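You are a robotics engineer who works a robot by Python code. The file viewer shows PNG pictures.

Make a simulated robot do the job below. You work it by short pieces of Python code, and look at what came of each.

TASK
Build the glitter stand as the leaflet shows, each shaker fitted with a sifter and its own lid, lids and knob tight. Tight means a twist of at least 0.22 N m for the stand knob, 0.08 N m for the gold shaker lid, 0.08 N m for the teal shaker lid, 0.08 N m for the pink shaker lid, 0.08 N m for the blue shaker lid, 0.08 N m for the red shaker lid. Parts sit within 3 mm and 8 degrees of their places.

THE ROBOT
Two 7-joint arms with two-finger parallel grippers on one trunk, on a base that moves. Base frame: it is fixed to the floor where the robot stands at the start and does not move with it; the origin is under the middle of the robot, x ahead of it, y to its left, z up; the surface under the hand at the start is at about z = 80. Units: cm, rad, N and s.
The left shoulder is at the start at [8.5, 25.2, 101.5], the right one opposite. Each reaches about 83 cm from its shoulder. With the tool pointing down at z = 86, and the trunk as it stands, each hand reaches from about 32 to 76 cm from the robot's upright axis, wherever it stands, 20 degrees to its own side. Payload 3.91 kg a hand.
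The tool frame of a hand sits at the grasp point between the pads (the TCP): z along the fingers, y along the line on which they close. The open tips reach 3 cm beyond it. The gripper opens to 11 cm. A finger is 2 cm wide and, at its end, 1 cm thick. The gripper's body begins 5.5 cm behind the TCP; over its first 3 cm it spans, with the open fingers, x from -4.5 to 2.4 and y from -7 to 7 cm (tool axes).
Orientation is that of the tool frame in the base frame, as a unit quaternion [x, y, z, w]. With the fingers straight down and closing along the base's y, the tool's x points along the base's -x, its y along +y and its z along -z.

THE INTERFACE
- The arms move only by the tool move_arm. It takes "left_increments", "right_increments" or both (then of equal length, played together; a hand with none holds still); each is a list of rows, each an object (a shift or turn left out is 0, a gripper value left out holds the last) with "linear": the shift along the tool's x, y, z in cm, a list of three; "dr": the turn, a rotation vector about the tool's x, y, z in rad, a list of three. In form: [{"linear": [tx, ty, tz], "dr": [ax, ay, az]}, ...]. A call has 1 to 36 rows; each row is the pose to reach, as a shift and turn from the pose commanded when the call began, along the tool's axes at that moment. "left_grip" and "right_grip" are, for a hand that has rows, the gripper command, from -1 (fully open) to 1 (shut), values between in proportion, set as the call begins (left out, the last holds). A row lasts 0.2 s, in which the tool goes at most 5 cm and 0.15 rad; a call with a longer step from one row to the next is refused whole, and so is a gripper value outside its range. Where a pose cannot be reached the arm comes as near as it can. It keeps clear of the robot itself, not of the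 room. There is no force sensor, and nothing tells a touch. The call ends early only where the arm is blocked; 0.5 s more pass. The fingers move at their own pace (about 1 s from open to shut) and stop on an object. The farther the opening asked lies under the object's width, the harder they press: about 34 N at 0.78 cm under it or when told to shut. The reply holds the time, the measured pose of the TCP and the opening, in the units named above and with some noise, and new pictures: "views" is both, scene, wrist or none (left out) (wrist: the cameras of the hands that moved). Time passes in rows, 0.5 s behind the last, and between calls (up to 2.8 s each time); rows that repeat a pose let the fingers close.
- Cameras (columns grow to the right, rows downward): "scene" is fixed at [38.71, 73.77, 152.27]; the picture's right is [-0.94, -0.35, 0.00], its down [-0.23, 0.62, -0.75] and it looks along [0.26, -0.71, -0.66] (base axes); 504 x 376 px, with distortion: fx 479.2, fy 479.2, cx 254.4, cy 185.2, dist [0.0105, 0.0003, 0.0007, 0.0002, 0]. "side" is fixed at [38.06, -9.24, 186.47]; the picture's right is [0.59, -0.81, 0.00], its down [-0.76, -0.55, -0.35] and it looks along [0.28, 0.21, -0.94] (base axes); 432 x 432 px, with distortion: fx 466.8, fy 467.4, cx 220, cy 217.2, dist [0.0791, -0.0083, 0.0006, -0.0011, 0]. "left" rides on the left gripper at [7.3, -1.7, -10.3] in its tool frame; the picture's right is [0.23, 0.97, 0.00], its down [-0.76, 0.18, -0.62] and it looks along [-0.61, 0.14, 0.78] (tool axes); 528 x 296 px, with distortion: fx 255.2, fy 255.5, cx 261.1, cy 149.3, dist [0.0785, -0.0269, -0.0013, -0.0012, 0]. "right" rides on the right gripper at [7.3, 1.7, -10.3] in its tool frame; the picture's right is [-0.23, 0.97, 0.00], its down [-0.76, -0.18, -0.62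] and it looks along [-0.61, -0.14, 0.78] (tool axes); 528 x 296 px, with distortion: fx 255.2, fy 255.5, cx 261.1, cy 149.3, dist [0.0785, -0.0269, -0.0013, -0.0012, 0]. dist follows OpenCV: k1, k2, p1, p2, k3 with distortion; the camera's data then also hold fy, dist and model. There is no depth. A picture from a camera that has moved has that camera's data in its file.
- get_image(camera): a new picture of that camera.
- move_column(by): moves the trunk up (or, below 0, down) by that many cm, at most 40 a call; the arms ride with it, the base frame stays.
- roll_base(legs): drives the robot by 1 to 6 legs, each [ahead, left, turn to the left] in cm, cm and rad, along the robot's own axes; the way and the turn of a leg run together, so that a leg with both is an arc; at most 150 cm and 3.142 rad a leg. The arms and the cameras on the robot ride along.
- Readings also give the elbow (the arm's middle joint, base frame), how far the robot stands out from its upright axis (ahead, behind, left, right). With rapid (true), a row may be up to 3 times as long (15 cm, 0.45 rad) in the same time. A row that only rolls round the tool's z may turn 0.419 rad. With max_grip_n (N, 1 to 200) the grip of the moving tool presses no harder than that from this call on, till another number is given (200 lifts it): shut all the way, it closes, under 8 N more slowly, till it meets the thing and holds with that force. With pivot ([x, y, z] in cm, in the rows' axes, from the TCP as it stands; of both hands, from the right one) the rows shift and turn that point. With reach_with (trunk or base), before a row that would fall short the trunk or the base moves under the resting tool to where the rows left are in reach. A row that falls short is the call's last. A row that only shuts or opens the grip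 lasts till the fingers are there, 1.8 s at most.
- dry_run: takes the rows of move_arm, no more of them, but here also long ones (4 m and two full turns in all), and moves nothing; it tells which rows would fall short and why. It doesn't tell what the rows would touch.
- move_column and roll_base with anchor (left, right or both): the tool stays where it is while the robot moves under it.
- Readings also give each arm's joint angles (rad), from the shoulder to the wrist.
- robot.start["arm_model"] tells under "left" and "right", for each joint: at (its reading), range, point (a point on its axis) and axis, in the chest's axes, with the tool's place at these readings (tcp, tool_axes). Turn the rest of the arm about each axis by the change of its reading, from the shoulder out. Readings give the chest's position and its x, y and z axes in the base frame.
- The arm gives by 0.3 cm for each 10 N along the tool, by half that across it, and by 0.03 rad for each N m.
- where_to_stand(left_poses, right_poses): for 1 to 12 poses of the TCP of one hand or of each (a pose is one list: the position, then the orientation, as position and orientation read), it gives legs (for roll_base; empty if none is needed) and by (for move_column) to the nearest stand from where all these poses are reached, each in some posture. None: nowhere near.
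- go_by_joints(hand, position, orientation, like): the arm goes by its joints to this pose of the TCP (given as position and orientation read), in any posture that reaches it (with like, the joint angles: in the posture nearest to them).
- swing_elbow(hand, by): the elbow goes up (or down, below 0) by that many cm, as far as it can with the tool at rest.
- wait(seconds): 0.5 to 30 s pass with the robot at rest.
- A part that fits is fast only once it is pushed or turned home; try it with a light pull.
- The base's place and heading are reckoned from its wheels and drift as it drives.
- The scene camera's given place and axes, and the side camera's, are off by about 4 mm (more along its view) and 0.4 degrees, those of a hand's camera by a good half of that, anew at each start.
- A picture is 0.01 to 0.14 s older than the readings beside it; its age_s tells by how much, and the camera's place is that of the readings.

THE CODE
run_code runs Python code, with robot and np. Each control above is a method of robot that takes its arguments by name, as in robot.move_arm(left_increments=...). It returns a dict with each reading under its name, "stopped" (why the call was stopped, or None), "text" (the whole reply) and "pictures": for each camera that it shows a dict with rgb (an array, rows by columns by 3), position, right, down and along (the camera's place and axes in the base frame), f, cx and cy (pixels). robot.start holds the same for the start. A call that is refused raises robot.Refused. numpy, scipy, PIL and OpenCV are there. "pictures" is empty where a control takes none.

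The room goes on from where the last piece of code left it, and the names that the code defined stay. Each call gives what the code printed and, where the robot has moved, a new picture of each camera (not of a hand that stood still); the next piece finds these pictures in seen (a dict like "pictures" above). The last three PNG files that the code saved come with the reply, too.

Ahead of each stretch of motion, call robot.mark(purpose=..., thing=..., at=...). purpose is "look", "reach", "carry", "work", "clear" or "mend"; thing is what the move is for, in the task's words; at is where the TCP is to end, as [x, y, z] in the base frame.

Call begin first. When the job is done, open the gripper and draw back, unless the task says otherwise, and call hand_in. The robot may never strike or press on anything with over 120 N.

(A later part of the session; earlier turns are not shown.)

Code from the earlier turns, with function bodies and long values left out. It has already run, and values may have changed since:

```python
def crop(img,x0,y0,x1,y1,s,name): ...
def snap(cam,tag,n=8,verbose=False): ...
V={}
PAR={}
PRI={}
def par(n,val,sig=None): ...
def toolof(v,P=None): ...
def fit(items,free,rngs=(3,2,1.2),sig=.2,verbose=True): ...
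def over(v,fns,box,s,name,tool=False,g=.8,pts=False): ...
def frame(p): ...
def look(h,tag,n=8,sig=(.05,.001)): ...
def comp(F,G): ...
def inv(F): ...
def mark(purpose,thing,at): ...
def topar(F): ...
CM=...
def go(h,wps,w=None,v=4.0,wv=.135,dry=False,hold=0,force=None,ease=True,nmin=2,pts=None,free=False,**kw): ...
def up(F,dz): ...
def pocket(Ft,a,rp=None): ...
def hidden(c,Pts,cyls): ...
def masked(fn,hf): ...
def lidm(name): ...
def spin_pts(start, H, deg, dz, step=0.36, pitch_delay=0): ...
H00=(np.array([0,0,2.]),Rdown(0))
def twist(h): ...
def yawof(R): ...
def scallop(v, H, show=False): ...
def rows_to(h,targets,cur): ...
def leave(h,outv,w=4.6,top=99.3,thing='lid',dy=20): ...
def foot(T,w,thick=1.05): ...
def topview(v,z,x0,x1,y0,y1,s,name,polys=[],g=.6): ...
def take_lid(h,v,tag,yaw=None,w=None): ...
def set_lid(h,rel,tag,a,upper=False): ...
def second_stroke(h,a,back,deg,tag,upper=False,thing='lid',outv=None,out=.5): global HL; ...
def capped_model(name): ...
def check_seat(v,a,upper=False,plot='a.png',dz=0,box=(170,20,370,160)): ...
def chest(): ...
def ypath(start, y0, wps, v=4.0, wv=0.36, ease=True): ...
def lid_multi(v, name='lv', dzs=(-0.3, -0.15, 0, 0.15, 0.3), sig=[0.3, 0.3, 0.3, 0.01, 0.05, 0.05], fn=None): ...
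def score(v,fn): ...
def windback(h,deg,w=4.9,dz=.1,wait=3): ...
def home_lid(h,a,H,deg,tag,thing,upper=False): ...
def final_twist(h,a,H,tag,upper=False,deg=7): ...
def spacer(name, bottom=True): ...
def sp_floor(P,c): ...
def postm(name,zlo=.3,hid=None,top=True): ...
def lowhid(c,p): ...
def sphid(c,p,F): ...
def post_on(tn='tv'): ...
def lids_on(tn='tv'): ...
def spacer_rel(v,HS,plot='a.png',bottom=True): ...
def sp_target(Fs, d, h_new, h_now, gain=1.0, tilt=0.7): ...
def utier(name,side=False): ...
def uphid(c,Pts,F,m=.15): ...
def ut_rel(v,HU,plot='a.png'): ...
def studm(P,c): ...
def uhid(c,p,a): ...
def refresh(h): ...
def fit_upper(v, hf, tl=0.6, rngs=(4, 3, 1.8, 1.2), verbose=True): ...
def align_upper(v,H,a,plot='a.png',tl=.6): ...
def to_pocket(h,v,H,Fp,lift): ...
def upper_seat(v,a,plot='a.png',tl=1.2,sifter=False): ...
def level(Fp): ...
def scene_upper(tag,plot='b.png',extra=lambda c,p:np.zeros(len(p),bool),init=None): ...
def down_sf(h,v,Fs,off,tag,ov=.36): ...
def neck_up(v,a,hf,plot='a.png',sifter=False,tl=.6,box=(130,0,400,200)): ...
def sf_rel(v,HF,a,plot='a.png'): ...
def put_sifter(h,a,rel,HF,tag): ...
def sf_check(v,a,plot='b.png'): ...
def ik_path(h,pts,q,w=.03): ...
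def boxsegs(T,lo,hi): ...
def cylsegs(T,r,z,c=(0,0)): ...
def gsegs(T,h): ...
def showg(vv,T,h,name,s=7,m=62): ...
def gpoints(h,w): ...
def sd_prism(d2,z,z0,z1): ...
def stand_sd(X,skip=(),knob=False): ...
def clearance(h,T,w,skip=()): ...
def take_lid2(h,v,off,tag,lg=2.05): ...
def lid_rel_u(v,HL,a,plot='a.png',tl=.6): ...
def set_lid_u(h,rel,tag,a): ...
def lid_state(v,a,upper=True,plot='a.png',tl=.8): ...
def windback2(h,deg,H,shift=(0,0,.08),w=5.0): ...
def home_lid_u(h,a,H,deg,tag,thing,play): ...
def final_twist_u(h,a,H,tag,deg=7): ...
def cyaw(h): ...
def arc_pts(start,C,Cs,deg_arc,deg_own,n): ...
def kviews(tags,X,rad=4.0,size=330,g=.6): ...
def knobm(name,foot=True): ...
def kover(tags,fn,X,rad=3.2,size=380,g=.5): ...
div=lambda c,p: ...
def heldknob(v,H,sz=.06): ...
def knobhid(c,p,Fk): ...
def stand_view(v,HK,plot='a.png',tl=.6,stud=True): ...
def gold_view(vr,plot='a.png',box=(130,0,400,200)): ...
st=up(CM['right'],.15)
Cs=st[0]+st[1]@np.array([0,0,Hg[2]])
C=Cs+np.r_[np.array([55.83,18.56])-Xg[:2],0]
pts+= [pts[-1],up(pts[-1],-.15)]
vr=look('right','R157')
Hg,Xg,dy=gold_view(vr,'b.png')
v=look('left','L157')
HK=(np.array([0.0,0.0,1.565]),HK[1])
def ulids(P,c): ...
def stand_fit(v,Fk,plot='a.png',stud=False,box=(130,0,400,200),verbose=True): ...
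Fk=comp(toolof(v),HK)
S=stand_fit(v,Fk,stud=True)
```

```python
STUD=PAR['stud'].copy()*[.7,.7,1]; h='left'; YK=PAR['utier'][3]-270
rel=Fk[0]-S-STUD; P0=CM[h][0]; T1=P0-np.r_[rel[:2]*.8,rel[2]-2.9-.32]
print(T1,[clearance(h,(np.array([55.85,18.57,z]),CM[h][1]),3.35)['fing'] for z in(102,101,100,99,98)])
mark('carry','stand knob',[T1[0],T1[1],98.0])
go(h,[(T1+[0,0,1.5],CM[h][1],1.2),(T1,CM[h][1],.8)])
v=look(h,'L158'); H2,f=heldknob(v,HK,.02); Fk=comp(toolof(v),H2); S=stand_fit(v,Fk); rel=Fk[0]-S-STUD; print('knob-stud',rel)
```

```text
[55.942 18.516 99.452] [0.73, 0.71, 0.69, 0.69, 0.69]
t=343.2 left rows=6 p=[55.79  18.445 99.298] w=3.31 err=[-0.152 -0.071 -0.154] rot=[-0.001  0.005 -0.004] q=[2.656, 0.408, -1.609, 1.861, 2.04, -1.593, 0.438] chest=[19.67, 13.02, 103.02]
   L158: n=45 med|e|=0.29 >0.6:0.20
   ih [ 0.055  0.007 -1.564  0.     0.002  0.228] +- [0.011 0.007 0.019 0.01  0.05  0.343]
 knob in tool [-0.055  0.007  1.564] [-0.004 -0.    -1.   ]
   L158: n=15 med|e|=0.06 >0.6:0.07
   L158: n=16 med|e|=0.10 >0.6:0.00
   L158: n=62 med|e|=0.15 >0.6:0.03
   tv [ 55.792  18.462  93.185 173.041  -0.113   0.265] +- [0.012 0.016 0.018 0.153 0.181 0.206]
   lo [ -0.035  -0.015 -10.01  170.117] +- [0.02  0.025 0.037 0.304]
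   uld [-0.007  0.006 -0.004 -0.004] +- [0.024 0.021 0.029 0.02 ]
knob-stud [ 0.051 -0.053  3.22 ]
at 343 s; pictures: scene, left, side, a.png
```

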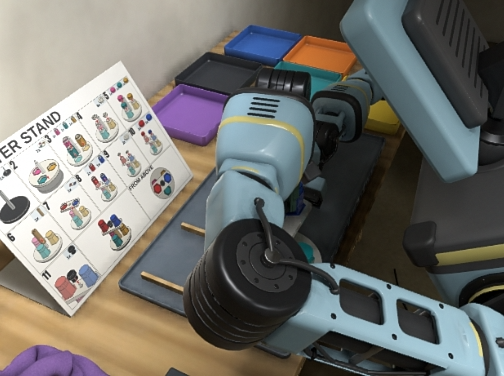

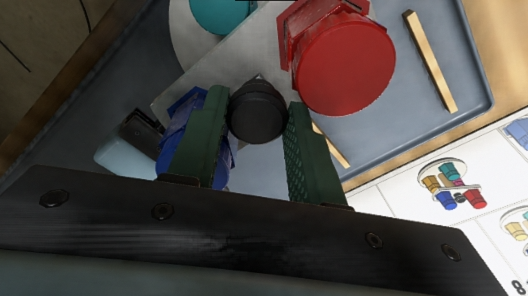

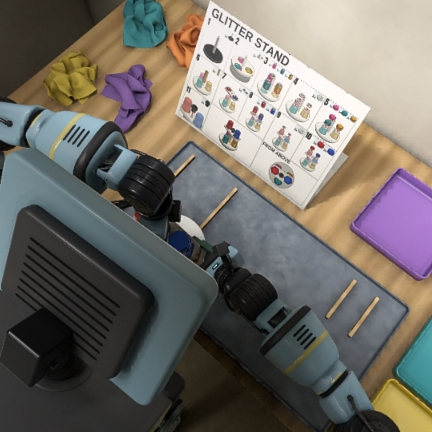

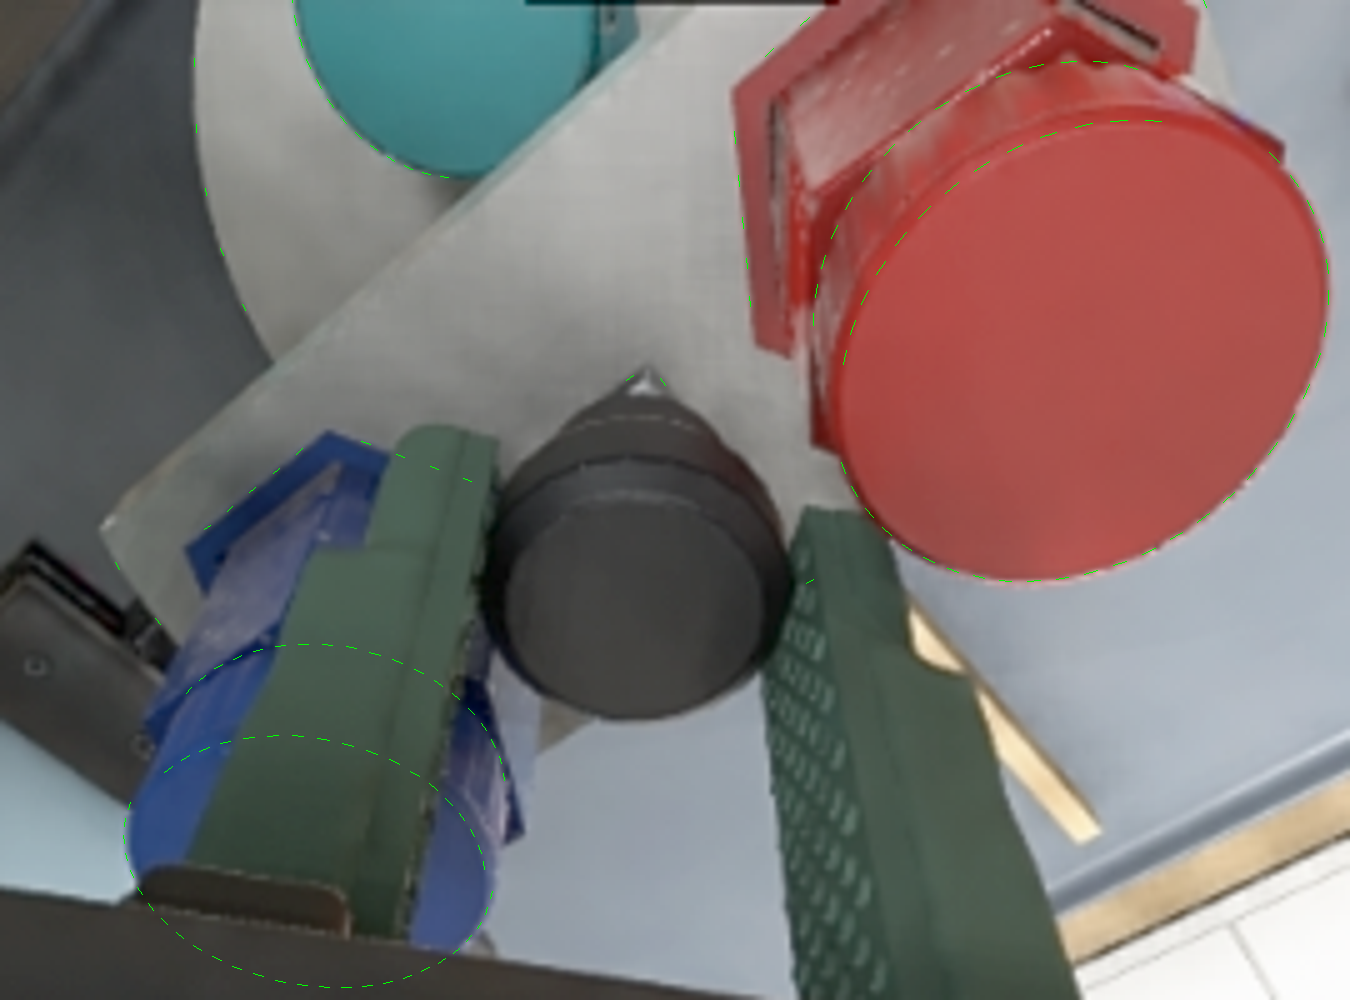

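```python
P0=CM[h][0]; o=np.array([-.025,.025,0])
go(h,[(P0+o-[0,0,.25],CM[h][1],.25),(P0+o-[0,0,rel[2]-1.85],CM[h][1],.3)],ease=False)
v=look(h,'L159'); H2,f=heldknob(v,HK,.03); Fk=comp(toolof(v),H2); S=stand_fit(v,Fk); rel=Fk[0]-S-STUD; print('knob-stud',rel,'foot over tier',Fk[0][2]-S[2]-2.9)
```

```text
t=344.4 left rows=5 p=[55.854 18.598 98.189] w=3.3 err=[-0.062  0.057  0.107] rot=[-0.001  0.004 -0.003] q=[2.635, 0.412, -1.62, 1.88, 2.016, -1.574, 0.449] chest=[19.66, 13.02, 103.03]
   L159: n=43 med|e|=0.30 >0.6:0.26
   ih [ 0.036  0.    -1.565  0.     0.001  0.136] +- [0.015 0.007 0.027 0.01  0.05  0.348]
 knob in tool [-0.036  0.     1.565] [-0.002 -0.    -1.   ]
   L159: n=17 med|e|=0.05 >0.6:0.00
   L159: n=18 med|e|=0.06 >0.6:0.00
   L159: n=53 med|e|=0.21 >0.6:0.06
   tv [ 55.868  18.596  93.357 173.137  -0.058   0.227] +- [0.009 0.011 0.015 0.11  0.159 0.184]
   lo [ -0.034  -0.016 -10.005 170.169] +- [0.017 0.025 0.036 0.28 ]
   uld [-0.002 -0.009 -0.001 -0.013] +- [0.02  0.017 0.03  0.019]
knob-stud [ 0.024 -0.021  1.939] foot over tier 0.36700155253026034
at 344 s; pictures: scene, left, side, a.png
```

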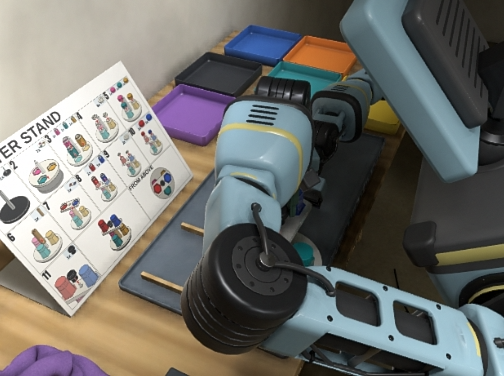

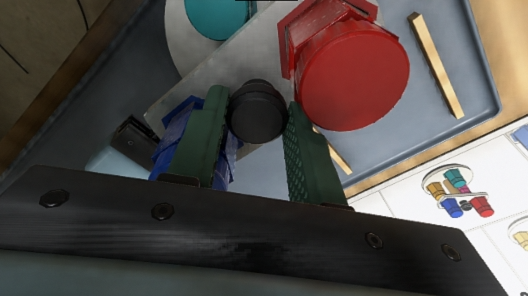

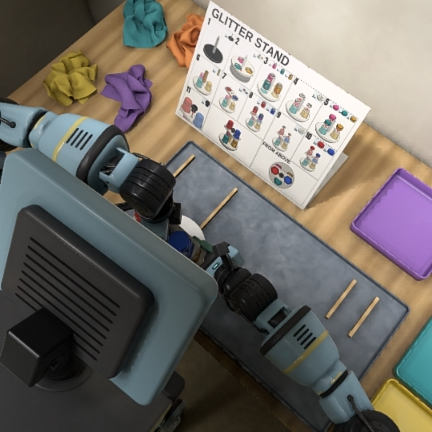

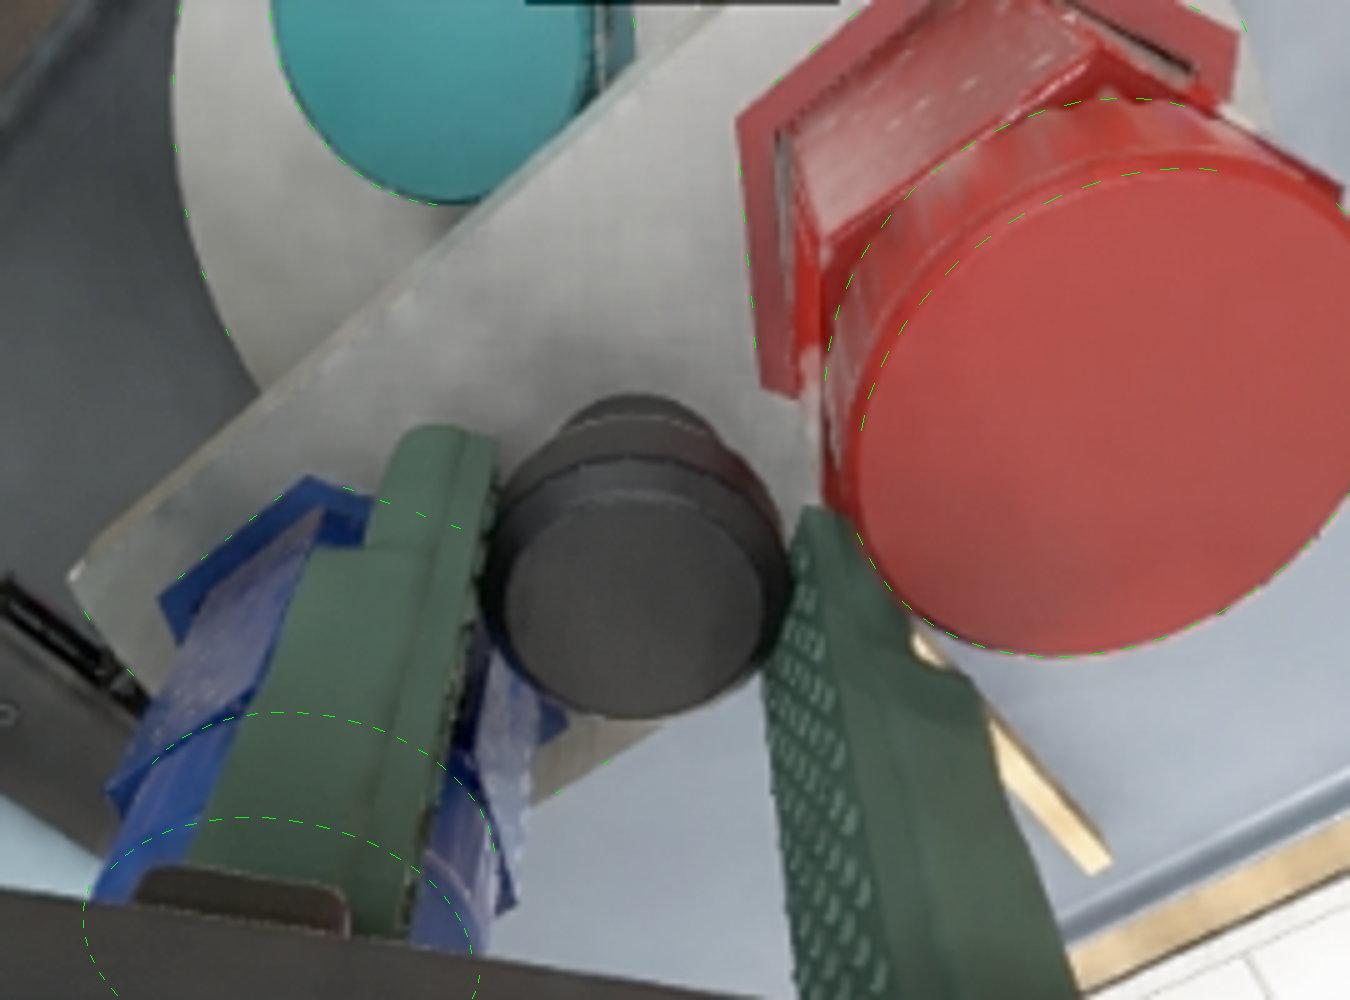

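```python
PAR['utier'][3]=173.15; YK=PAR['utier'][3]-270
Hc=(np.array([-.03,0,1.565]),H00[1]); st=up(CM[h],-.08)
deg=cyaw(h)-(YK-40); print(deg)
pts=[st]+spin_pts(st,Hc,deg,-.07,step=.33)
mark('work','stand knob',pts[-1][0])
go(h,None,pts=pts,rapid=True); print('twist',twist(h)); KTURN=deg
v=look(h,'L160'); H2,f=heldknob(v,H2,.04); Fk=comp(toolof(v),H2); S=stand_fit(v,Fk); rel=Fk[0]-S-STUD; print('knob-stud',rel,'foot over tier',Fk[0][2]-S[2]-2.9)
```

```text
79.05000000000001
t=346.2 left rows=7 p=[55.842 18.536 98.1  ] w=3.32 err=[-0.112 -0.     0.168] rot=[-0.002 -0.     0.002] q=[2.503, 0.41, -1.464, 1.883, 1.93, -1.693, -0.873] chest=[19.65, 13.02, 102.97]
twist 0.002098092691132353
   L160: n=37 med|e|=0.17 >0.6:0.08
   ih [-0.006 -0.001 -1.564  0.    -0.002 -0.399] +- [0.017 0.009 0.034 0.01  0.05  0.34 ]
 knob in tool [ 0.006 -0.001  1.564] [ 0.007  0.    -1.   ]
   L160: n=5 med|e|=0.03 >0.6:0.00
   L160: n=25 med|e|=0.15 >0.6:0.12
   L160: n=37 med|e|=0.18 >0.6:0.08
   tv [ 55.897  18.543  93.343 173.072   0.154  -0.04 ] +- [0.015 0.026 0.026 0.208 0.284 0.212]
   lo [ -0.013   0.007 -10.014 170.559] +- [0.023 0.029 0.037 0.307]
   uld [-0.001  0.007  0.002 -0.001] +- [0.023 0.031 0.029 0.028]
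knob-stud [-0.026  0.002  1.864] foot over tier 0.29266438858859667
at 346 s; pictures: scene, left, side, a.png
```

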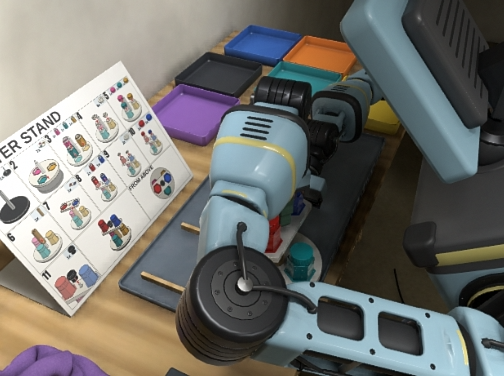

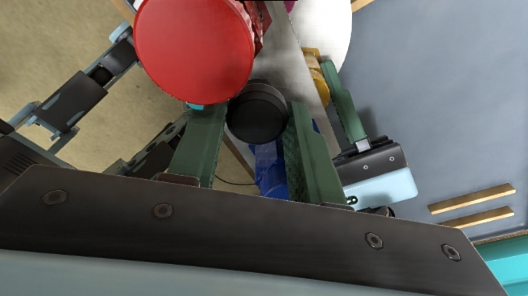

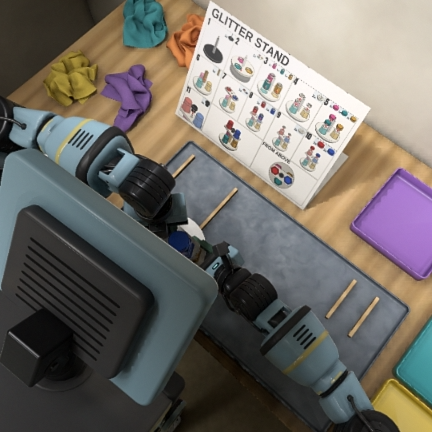

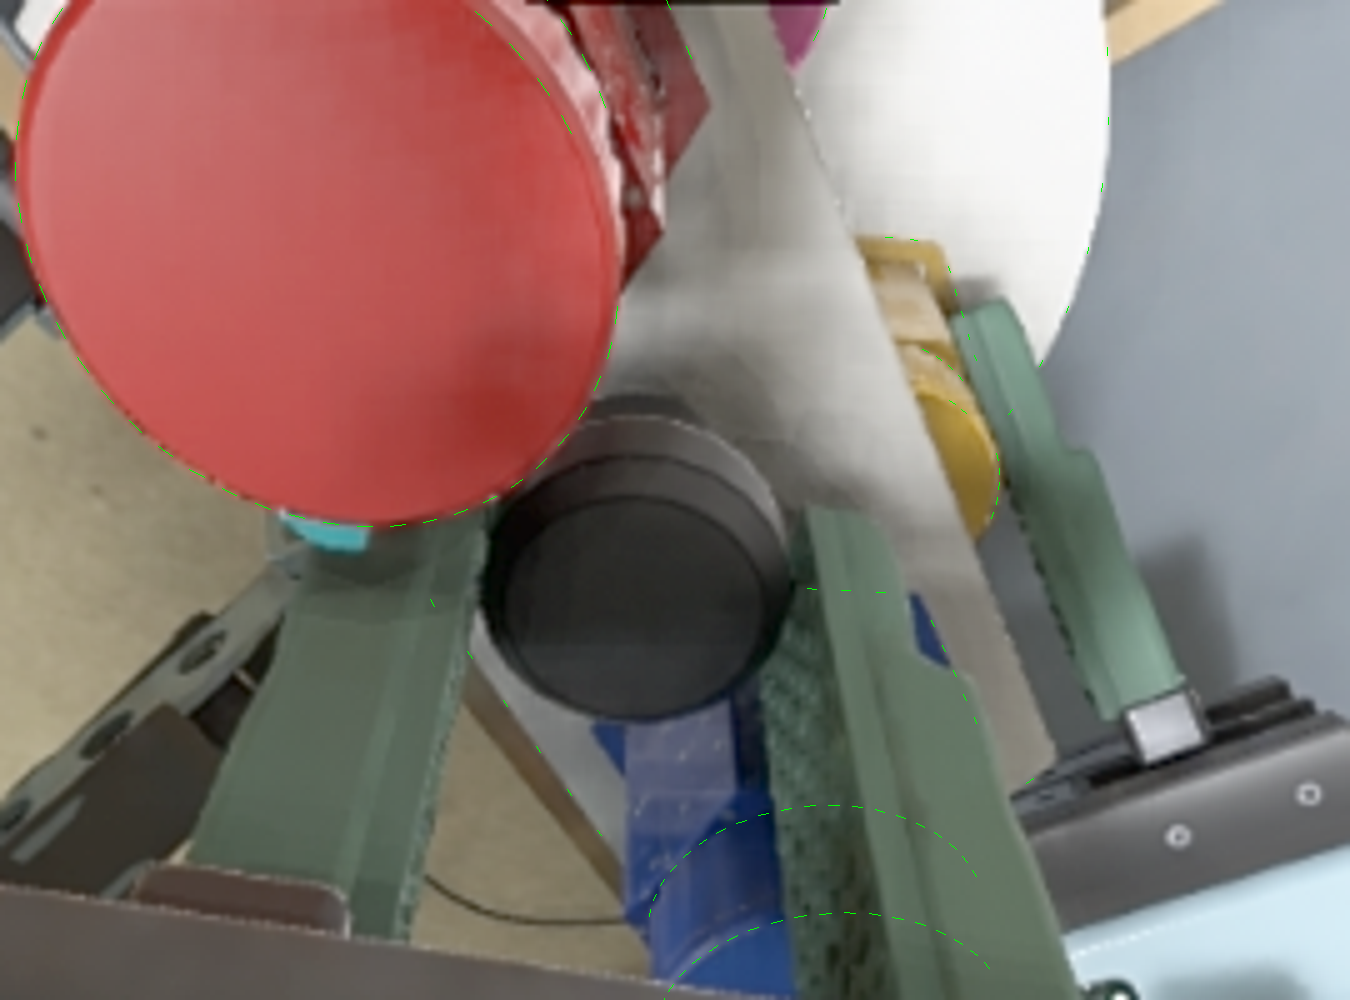

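```python
def knob_free(v,plot='a.png',zt=None):
    # knob on its stud, seen between open fingers
    Tt=toolof(v); Fk0=(Tt[0]-[0,0,1.57],np.eye(3)); S=stand_fit(v,Fk0,plot=None,verbose=False)
    par('kv',[*(S[:2]+STUD[:2]),S[2]+(zt or KZ),0,0,0],[.04,.04,.08,.01,.05,.05])
    Fr=pocket(frame(PAR['tv']),270); f=masked(knobm('kv',False),lambda c,p:hidden(c,p,[(Fr[0][:2],2.25,S[2]+3.8,S[2]+5.5)]))
    fit([(v,f)],['kv'],(2,1.5,1.2),verbose=False); H=comp(inv(Tt),frame(PAR['kv']))
    print('  tiers',PAR['tv'][:4],round(PAR['lo'][3],2),'knob rel',PAR['kv'][:3]-S,'in tool',H[0])
    if plot: over(v,[f,ulids,utier('tv')],(130,0,400,200),5,plot,g=.65)
    return H
def knob_back(tag,rise=.12,to=40):
    windback2('left',YK+to-cyaw('left'),(np.zeros(3),None),shift=(0,0,rise),w=3.95)
    v=look('left',tag); return v,knob_free(v)
def knob_stroke(H,tag,force=12,press=.08,dz=-.06,to=-40,step=.33):
    st=CM['left']; c=np.clip([H[0][0],H[0][1],H[0][2]-1.565],-.15,.15)*[.5,.7,.6]; st=(st[0]+st[1]@c,st[1]); s2=up(st,-press)
    deg=cyaw('left')-(YK+to); Hc=(np.array([H[0][0]-c[0],0,1.565])*[.5,0,1],H00[1])
    go('left',None,pts=[st,st,s2]+spin_pts(s2,Hc,deg,dz,step=step),w=0,force=force,rapid=True); print('twist',round(twist('left'),4))
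    v=look('left',tag); return v,knob_free(v,'b.png'),deg
KZ=3.19
v,H=knob_back('L161')
```

```text
t=348.5 left rows=8 p=[55.744 18.56  98.141] w=3.89 err=[-0.21   0.023  0.089] rot=[ 0.     0.003 -0.   ] q=[2.649, 0.41, -1.635, 1.883, 2.023, -1.56, 0.466] chest=[19.71, 12.97, 102.91]
  tiers [ 55.798  18.6    93.453 173.121] 170.23 knob rel [-0.009 -0.017  3.243] in tool [-0.009  0.054  1.445]
at 349 s; pictures: scene, left, side, a.png
```

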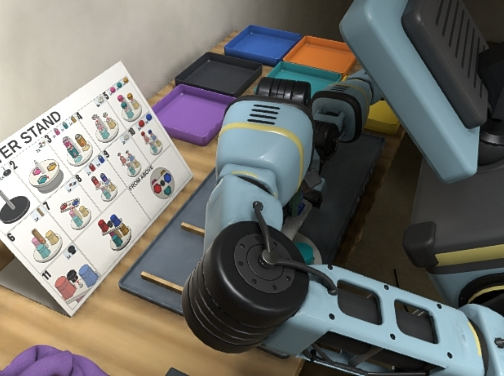

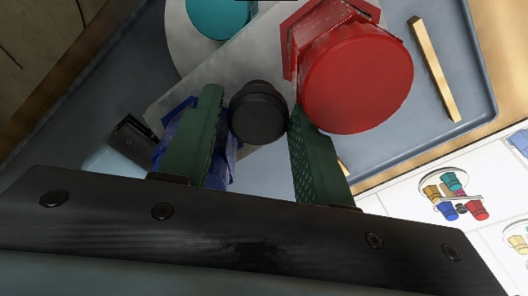

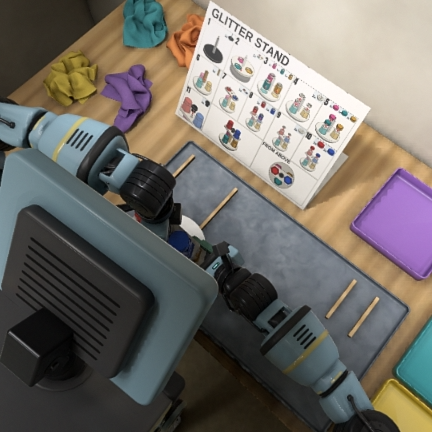

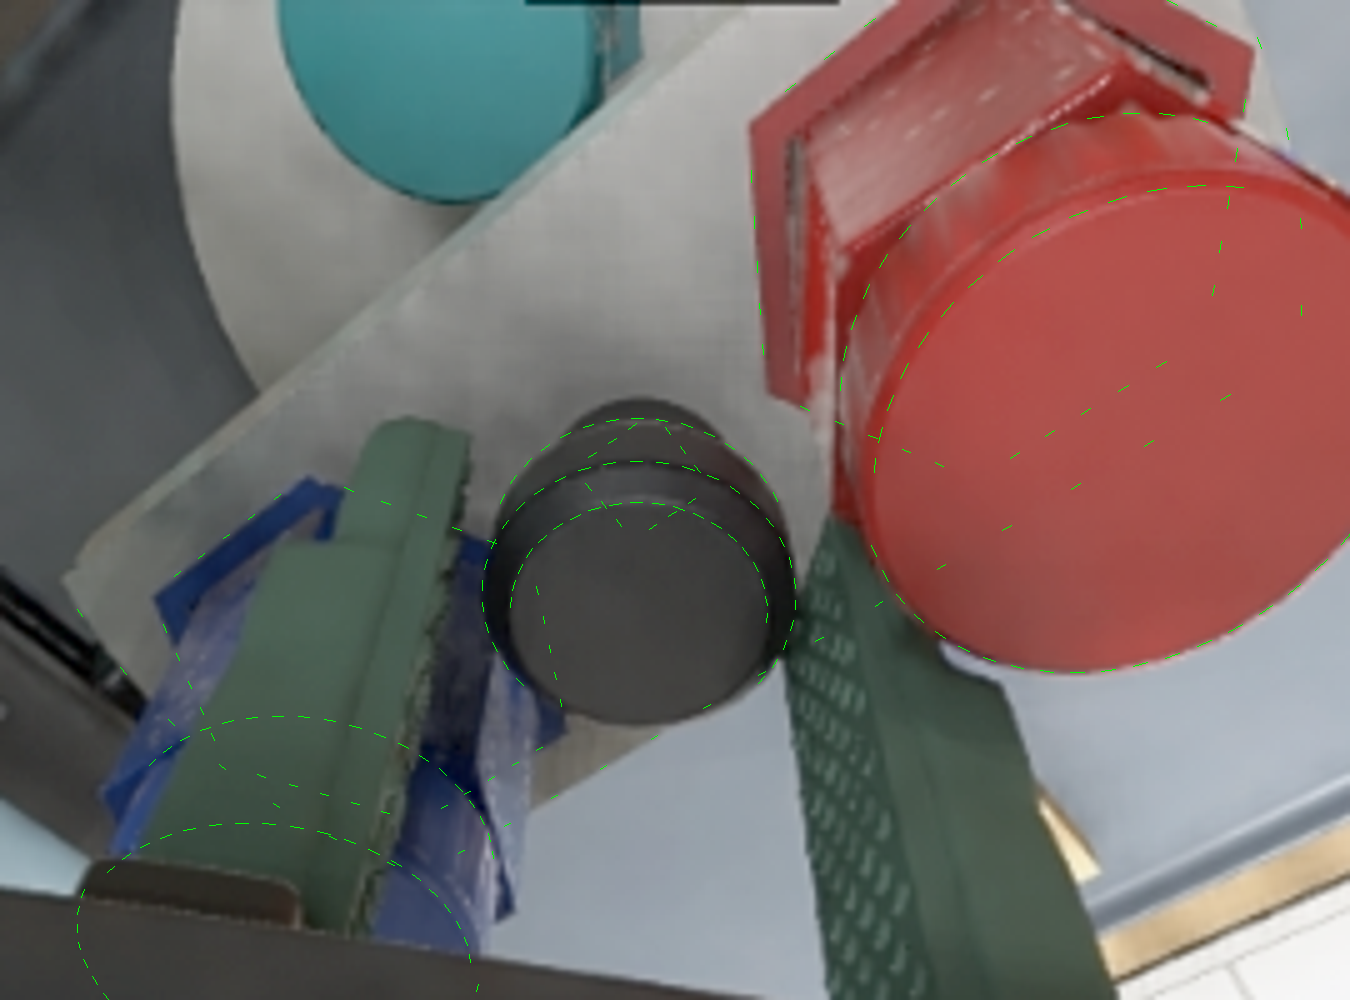

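```python
v,H,deg=knob_stroke(H,'L162'); KTURN+=deg
v,H=knob_back('L163'); print(KTURN)
```

```text
t=351.1 left rows=9 p=[55.751 18.71  98.012] w=3.25 err=[-0.24   0.157  0.028] rot=[ 0.     0.001 -0.002] q=[2.496, 0.408, -1.466, 1.885, 1.925, -1.695, -0.874] chest=[19.56, 13.06, 103.04]
twist -0.0016
  tiers [ 55.811  18.733  93.38  173.333] 170.67 knob rel [-0.038  0.007  3.186] in tool [ 0.037 -0.007  1.445]
t=354.0 left rows=8 p=[55.865 18.702 98.053] w=3.97 err=[-0.126  0.149 -0.051] rot=[ 0.004 -0.    -0.001] q=[2.641, 0.408, -1.635, 1.885, 2.012, -1.562, 0.468] chest=[19.58, 13.07, 103.09]
  tiers [ 55.86   18.705  93.425 173.267] 170.41 knob rel [-0.007 -0.015  3.219] in tool [-0.007 -0.018  1.409]
159.05
at 354 s; pictures: scene, side, b.png, a.png
```

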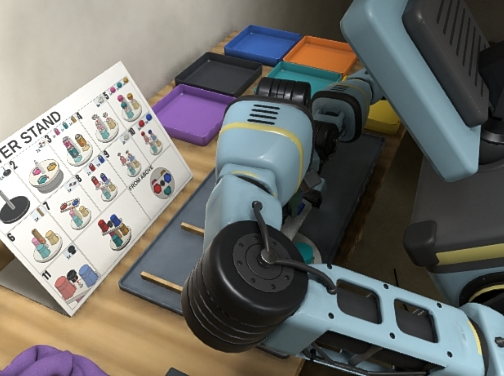

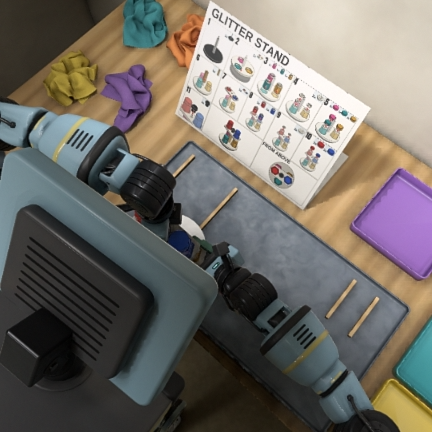

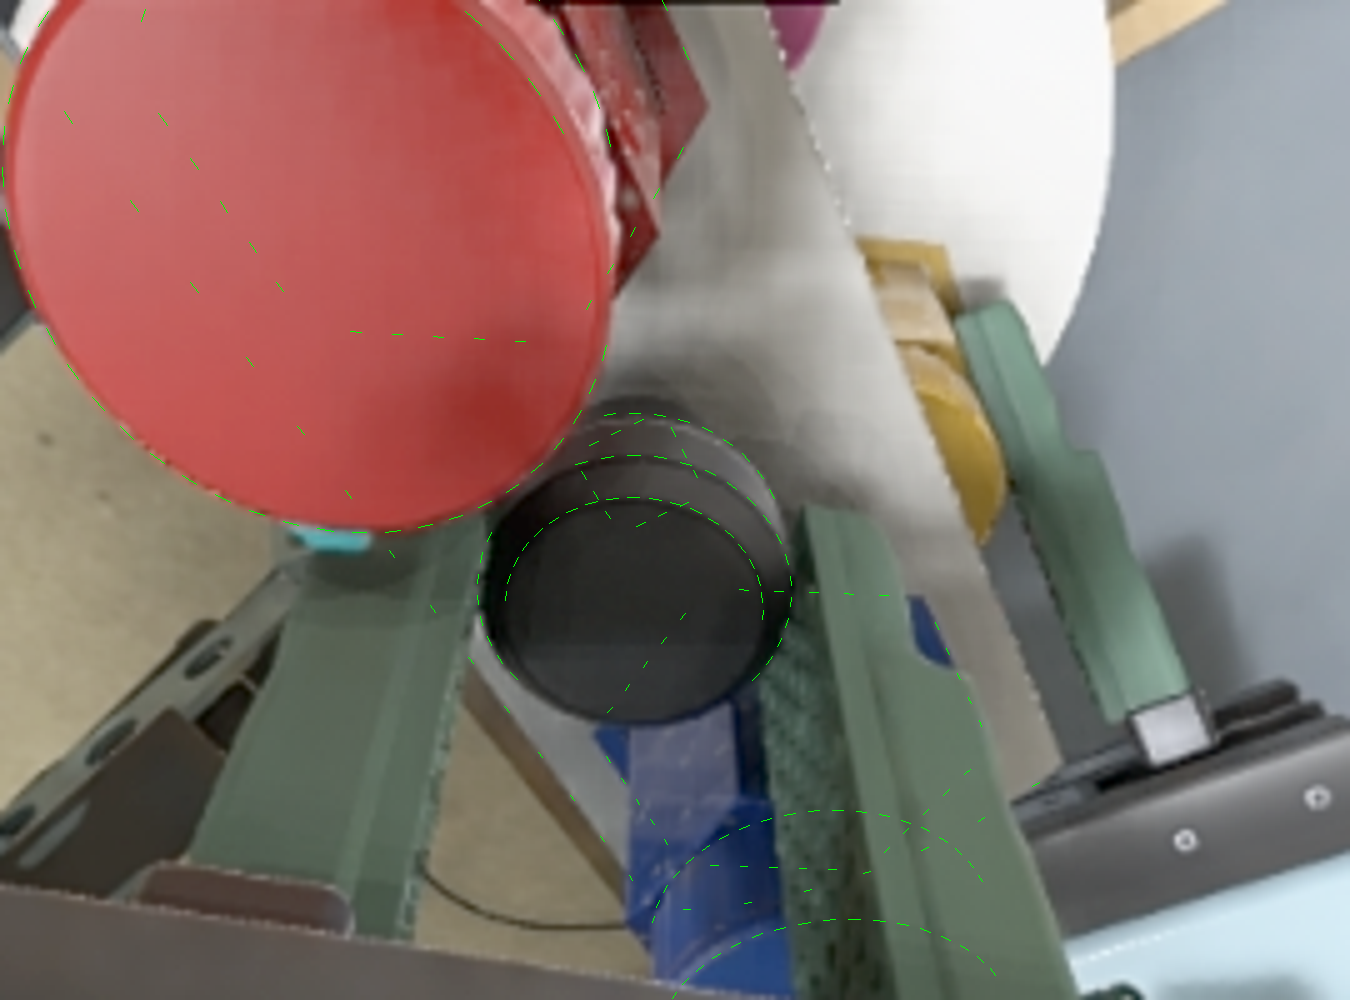

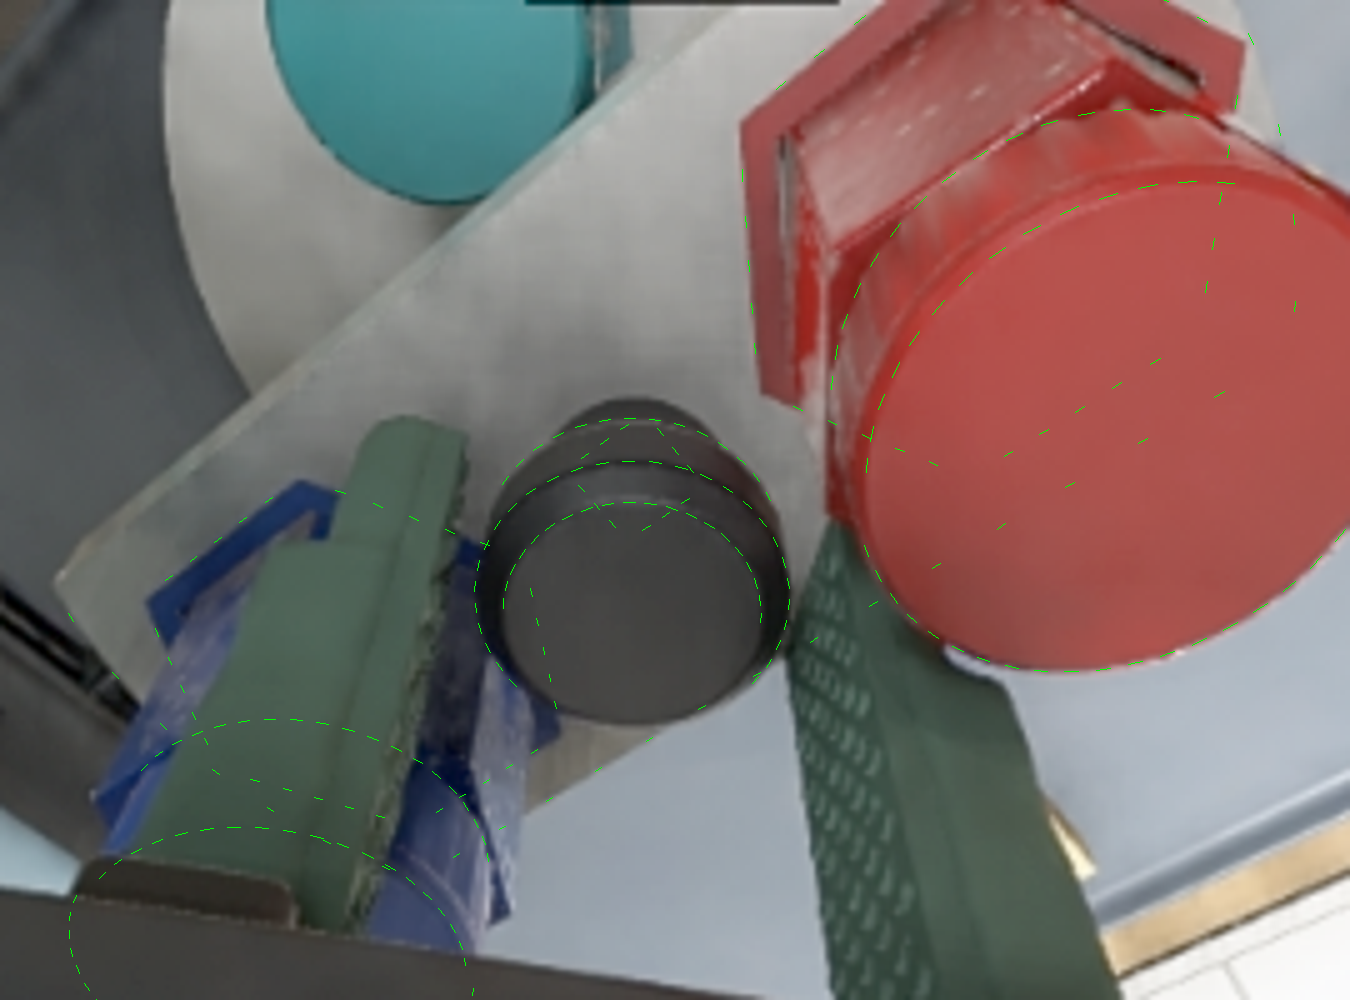

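```python
def stroke(c=(0,0,0),force=12,press=.1,dz=-.03,to=-41,step=.36,wait=2):
    st=CM['left']; st=(st[0]+st[1]@np.array(c,float),st[1]); s2=up(st,-press)
    deg=cyaw('left')-(YK+to); Hc=(np.array([0,0,1.565]),H00[1])
    go('left',None,pts=[st]*wait+spin_pts(s2,Hc,deg,dz,step=step),w=0,force=force,rapid=True); t=twist('left'); print('twist',round(t,4)); return deg,t
def back(rise=.105,to=41,wait=2):
    st=CM['left']; deg=YK+to-cyaw('left'); s2=up(st,rise)
    go('left',None,pts=[s2]*wait+spin_pts(s2,(np.array([0,0,1.565]),H00[1]),-deg,0,step=.36),w=3.95,rapid=True)
def corr(H): return np.clip([H[0][0],H[0][1],H[0][2]-1.53],-.15,.15)*[.5,.7,.6]
for i in range(2):
    deg,t=stroke(corr(H) if i==0 else (0,0,0)); KTURN+=deg
    if t>.006: break
    back()
v=look('left','L164'); H=knob_free(v); print(KTURN)
```

```text
t=356.5 left rows=7 p=[55.827 18.587 98.132] w=3.3 err=[-0.155  0.044  0.086] rot=[-0.002 -0.001 -0.005] q=[2.484, 0.41, -1.459, 1.888, 1.915, -1.696, -0.892] chest=[19.57, 12.95, 103.3]
twist -0.0047
t=358.4 left rows=7 p=[55.857 18.637 98.112] w=3.9 err=[-0.125  0.094 -0.04 ] rot=[ 0.004 -0.002  0.002] q=[2.646, 0.41, -1.637, 1.885, 2.016, -1.562, 0.485] chest=[19.73, 13.13, 103.1]
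t=360.6 left rows=7 p=[55.932 18.614 98.   ] w=3.28 err=[-0.05   0.071 -0.021] rot=[-0.002  0.    -0.003] q=[2.501, 0.41, -1.466, 1.885, 1.927, -1.693, -0.895] chest=[19.74, 12.97, 102.88]
twist -0.0032
t=362.4 left rows=7 p=[55.801 18.543 97.93 ] w=3.98 err=[-0.181 -0.    -0.196] rot=[ 0.002 -0.001  0.005] q=[2.639, 0.412, -1.634, 1.888, 2.011, -1.56, 0.492] chest=[19.81, 13.04, 103.22]
  tiers [ 55.861  18.539  93.291 173.586] 170.71 knob rel [-0.015 -0.006  3.172] in tool [-0.036  0.029  1.467]
322.05
at 362 s; pictures: scene, side, a.png
```

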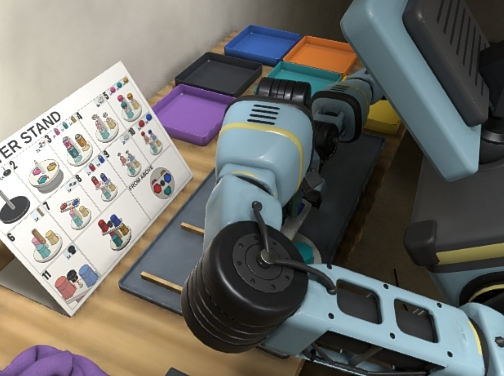

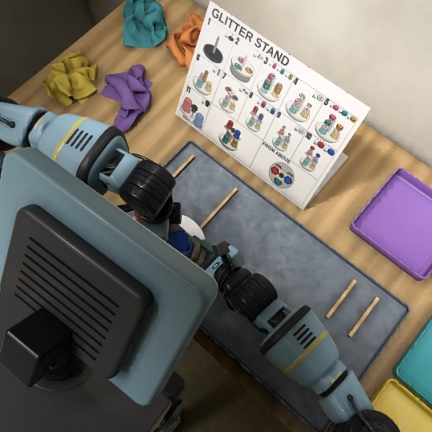

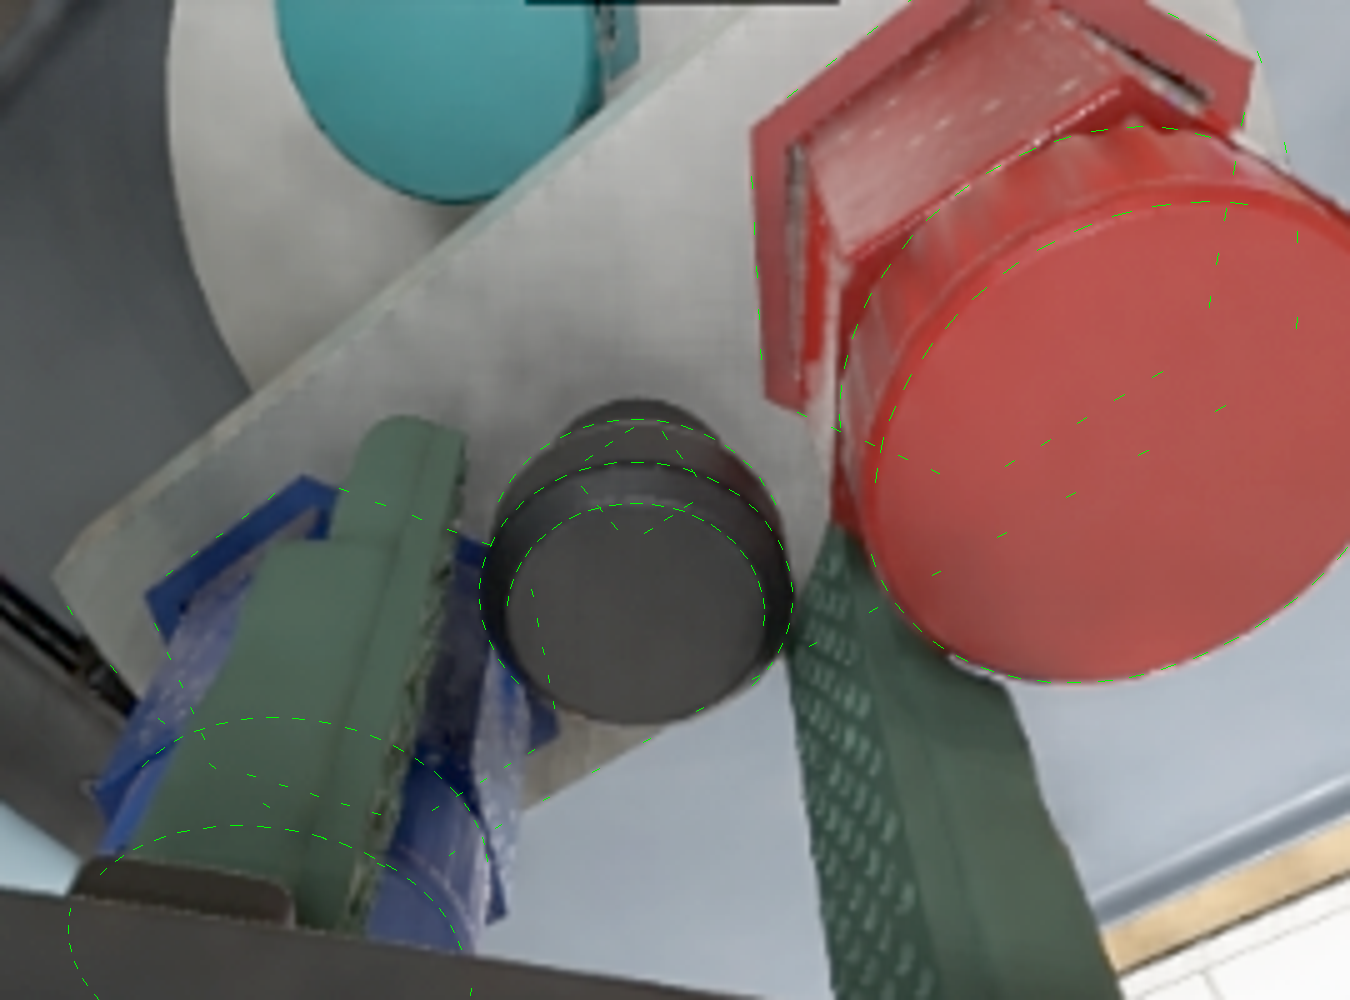

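```python
def run_strokes(n,H,tag,force=22):
    global KTURN,YK
    for i in range(n):
        deg,t=stroke(corr(H) if i==0 else (0,0,0),force=force,to=-40.5,dz=-.025); KTURN+=deg
        if t>.0035: print('LAG'); break
        back(to=40.5,rise=.1)
    v=look('left',tag); H=knob_free(v); print(KTURN); return v,H
YK=173.5-270; KZ=3.13
v,H=run_strokes(2,H,'L165')
```

```text
t=364.4 left rows=7 p=[55.968 18.758 98.086] w=3.23 err=[-0.04   0.218  0.047] rot=[-0.002 -0.002  0.001] q=[2.482, 0.41, -1.459, 1.888, 1.913, -1.696, -0.873] chest=[19.65, 13.01, 103.29]
twist 0.0011
t=366.2 left rows=7 p=[56.006 18.649 97.993] w=3.91 err=[-0.003  0.11  -0.146] rot=[ 0.003 -0.001  0.003] q=[2.651, 0.41, -1.637, 1.883, 2.019, -1.562, 0.482] chest=[19.73, 13.03, 102.88]
t=368.5 left rows=7 p=[55.991 18.642 98.077] w=3.26 err=[-0.017  0.102  0.062] rot=[-0.002 -0.002  0.   ] q=[2.501, 0.412, -1.468, 1.885, 1.925, -1.691, -0.878] chest=[19.74, 13.15, 103.01]
twist 0.0001
t=370.6 left rows=7 p=[55.9   18.628 97.943] w=3.95 err=[-0.109  0.089 -0.171] rot=[ 0.002 -0.001 -0.001] q=[2.637, 0.41, -1.634, 1.887, 2.009, -1.56, 0.483] chest=[19.76, 13.09, 103.26]
  tiers [ 55.957  18.655  93.299 173.554] 170.71 knob rel [-0.013 -0.014  3.132] in tool [-0.015  0.041  1.512]
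484.20000000000005
at 371 s; pictures: scene, side, a.png
```

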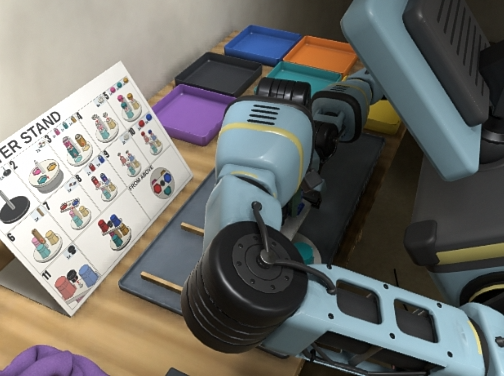

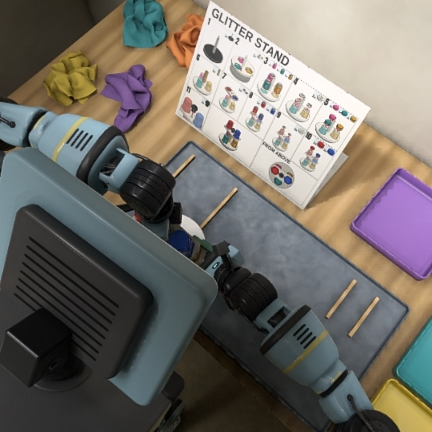

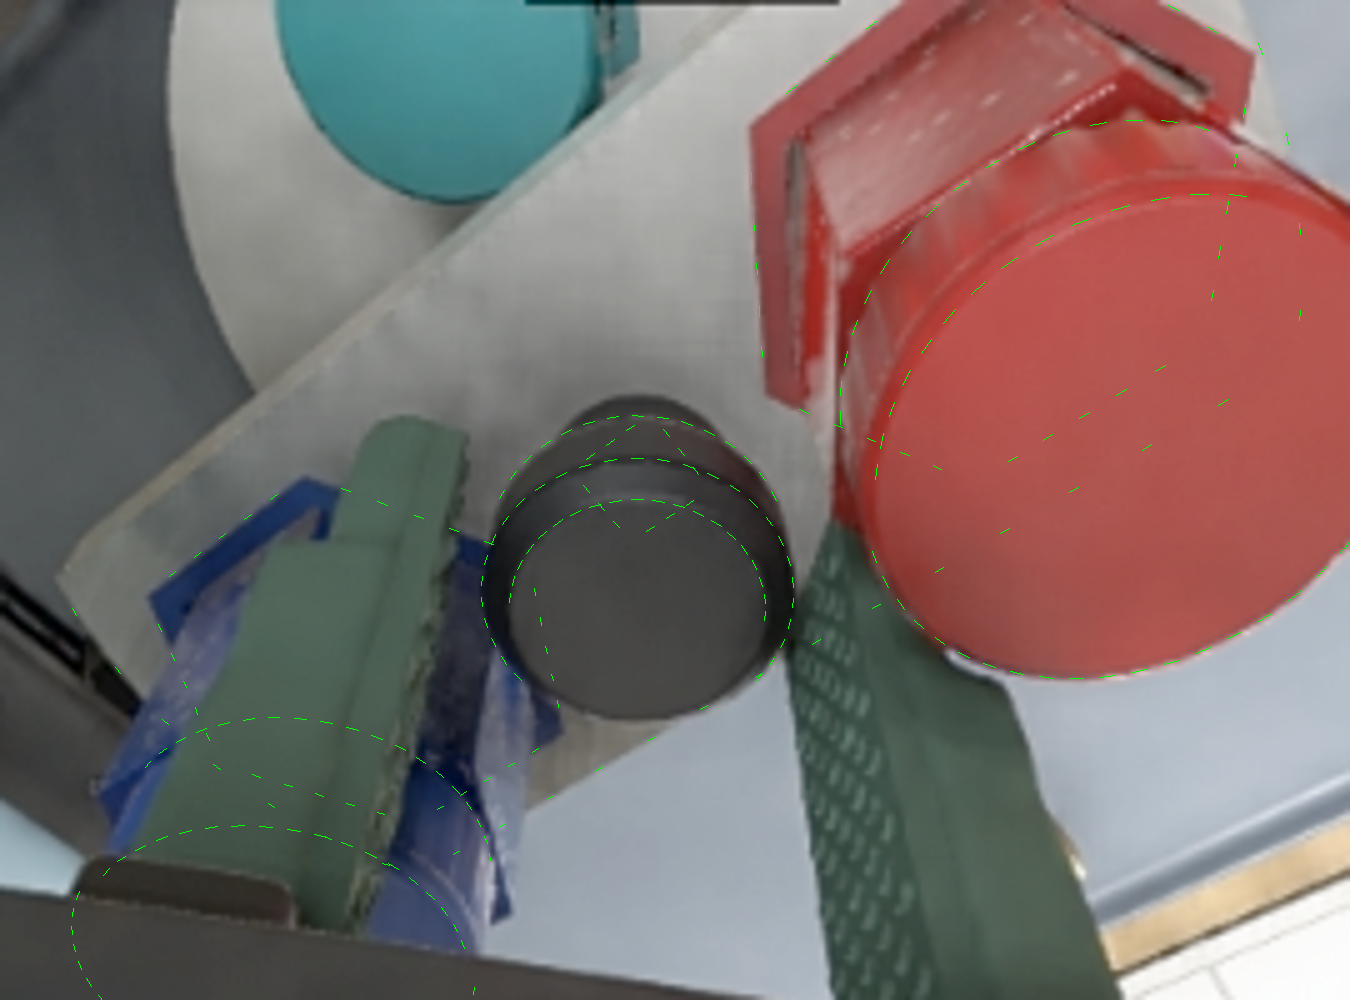

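```python
def knob_h(v,tight=.005):
    Tt=toolof(v); Fk0=(Tt[0]-[0,0,1.5],np.eye(3)); S=stand_fit(v,Fk0,plot=None,verbose=False)
    par('kv',[*(S[:2]+[-.013,-.012]),S[2]+3.15,0,0,0],[tight,tight,1,.01,.05,.05])
    Fr=pocket(frame(PAR['tv']),270); f=masked(knobm('kv',False),lambda c,p:hidden(c,p,[(Fr[0][:2],2.25,S[2]+3.8,S[2]+5.5)]))
    fit([(v,f)],['kv'],(2.5,1.5,1.2),verbose=False); return PAR['kv'][:3]-S
for t in ['L159','L161','L163','L164','L165']: print(t,knob_h(V[t]))
sc=snap('scene','S165',10); crop(sc['rgb'],240,160,340,290,8,'a.png')
```

```text
L159 [-0.013 -0.013  3.282]
L161 [-0.013 -0.012  3.263]
L163 [-0.012 -0.012  3.221]
L164 [-0.013 -0.012  3.157]
L165 [-0.013 -0.012  3.135]
at 371 s; pictures: a.png
```

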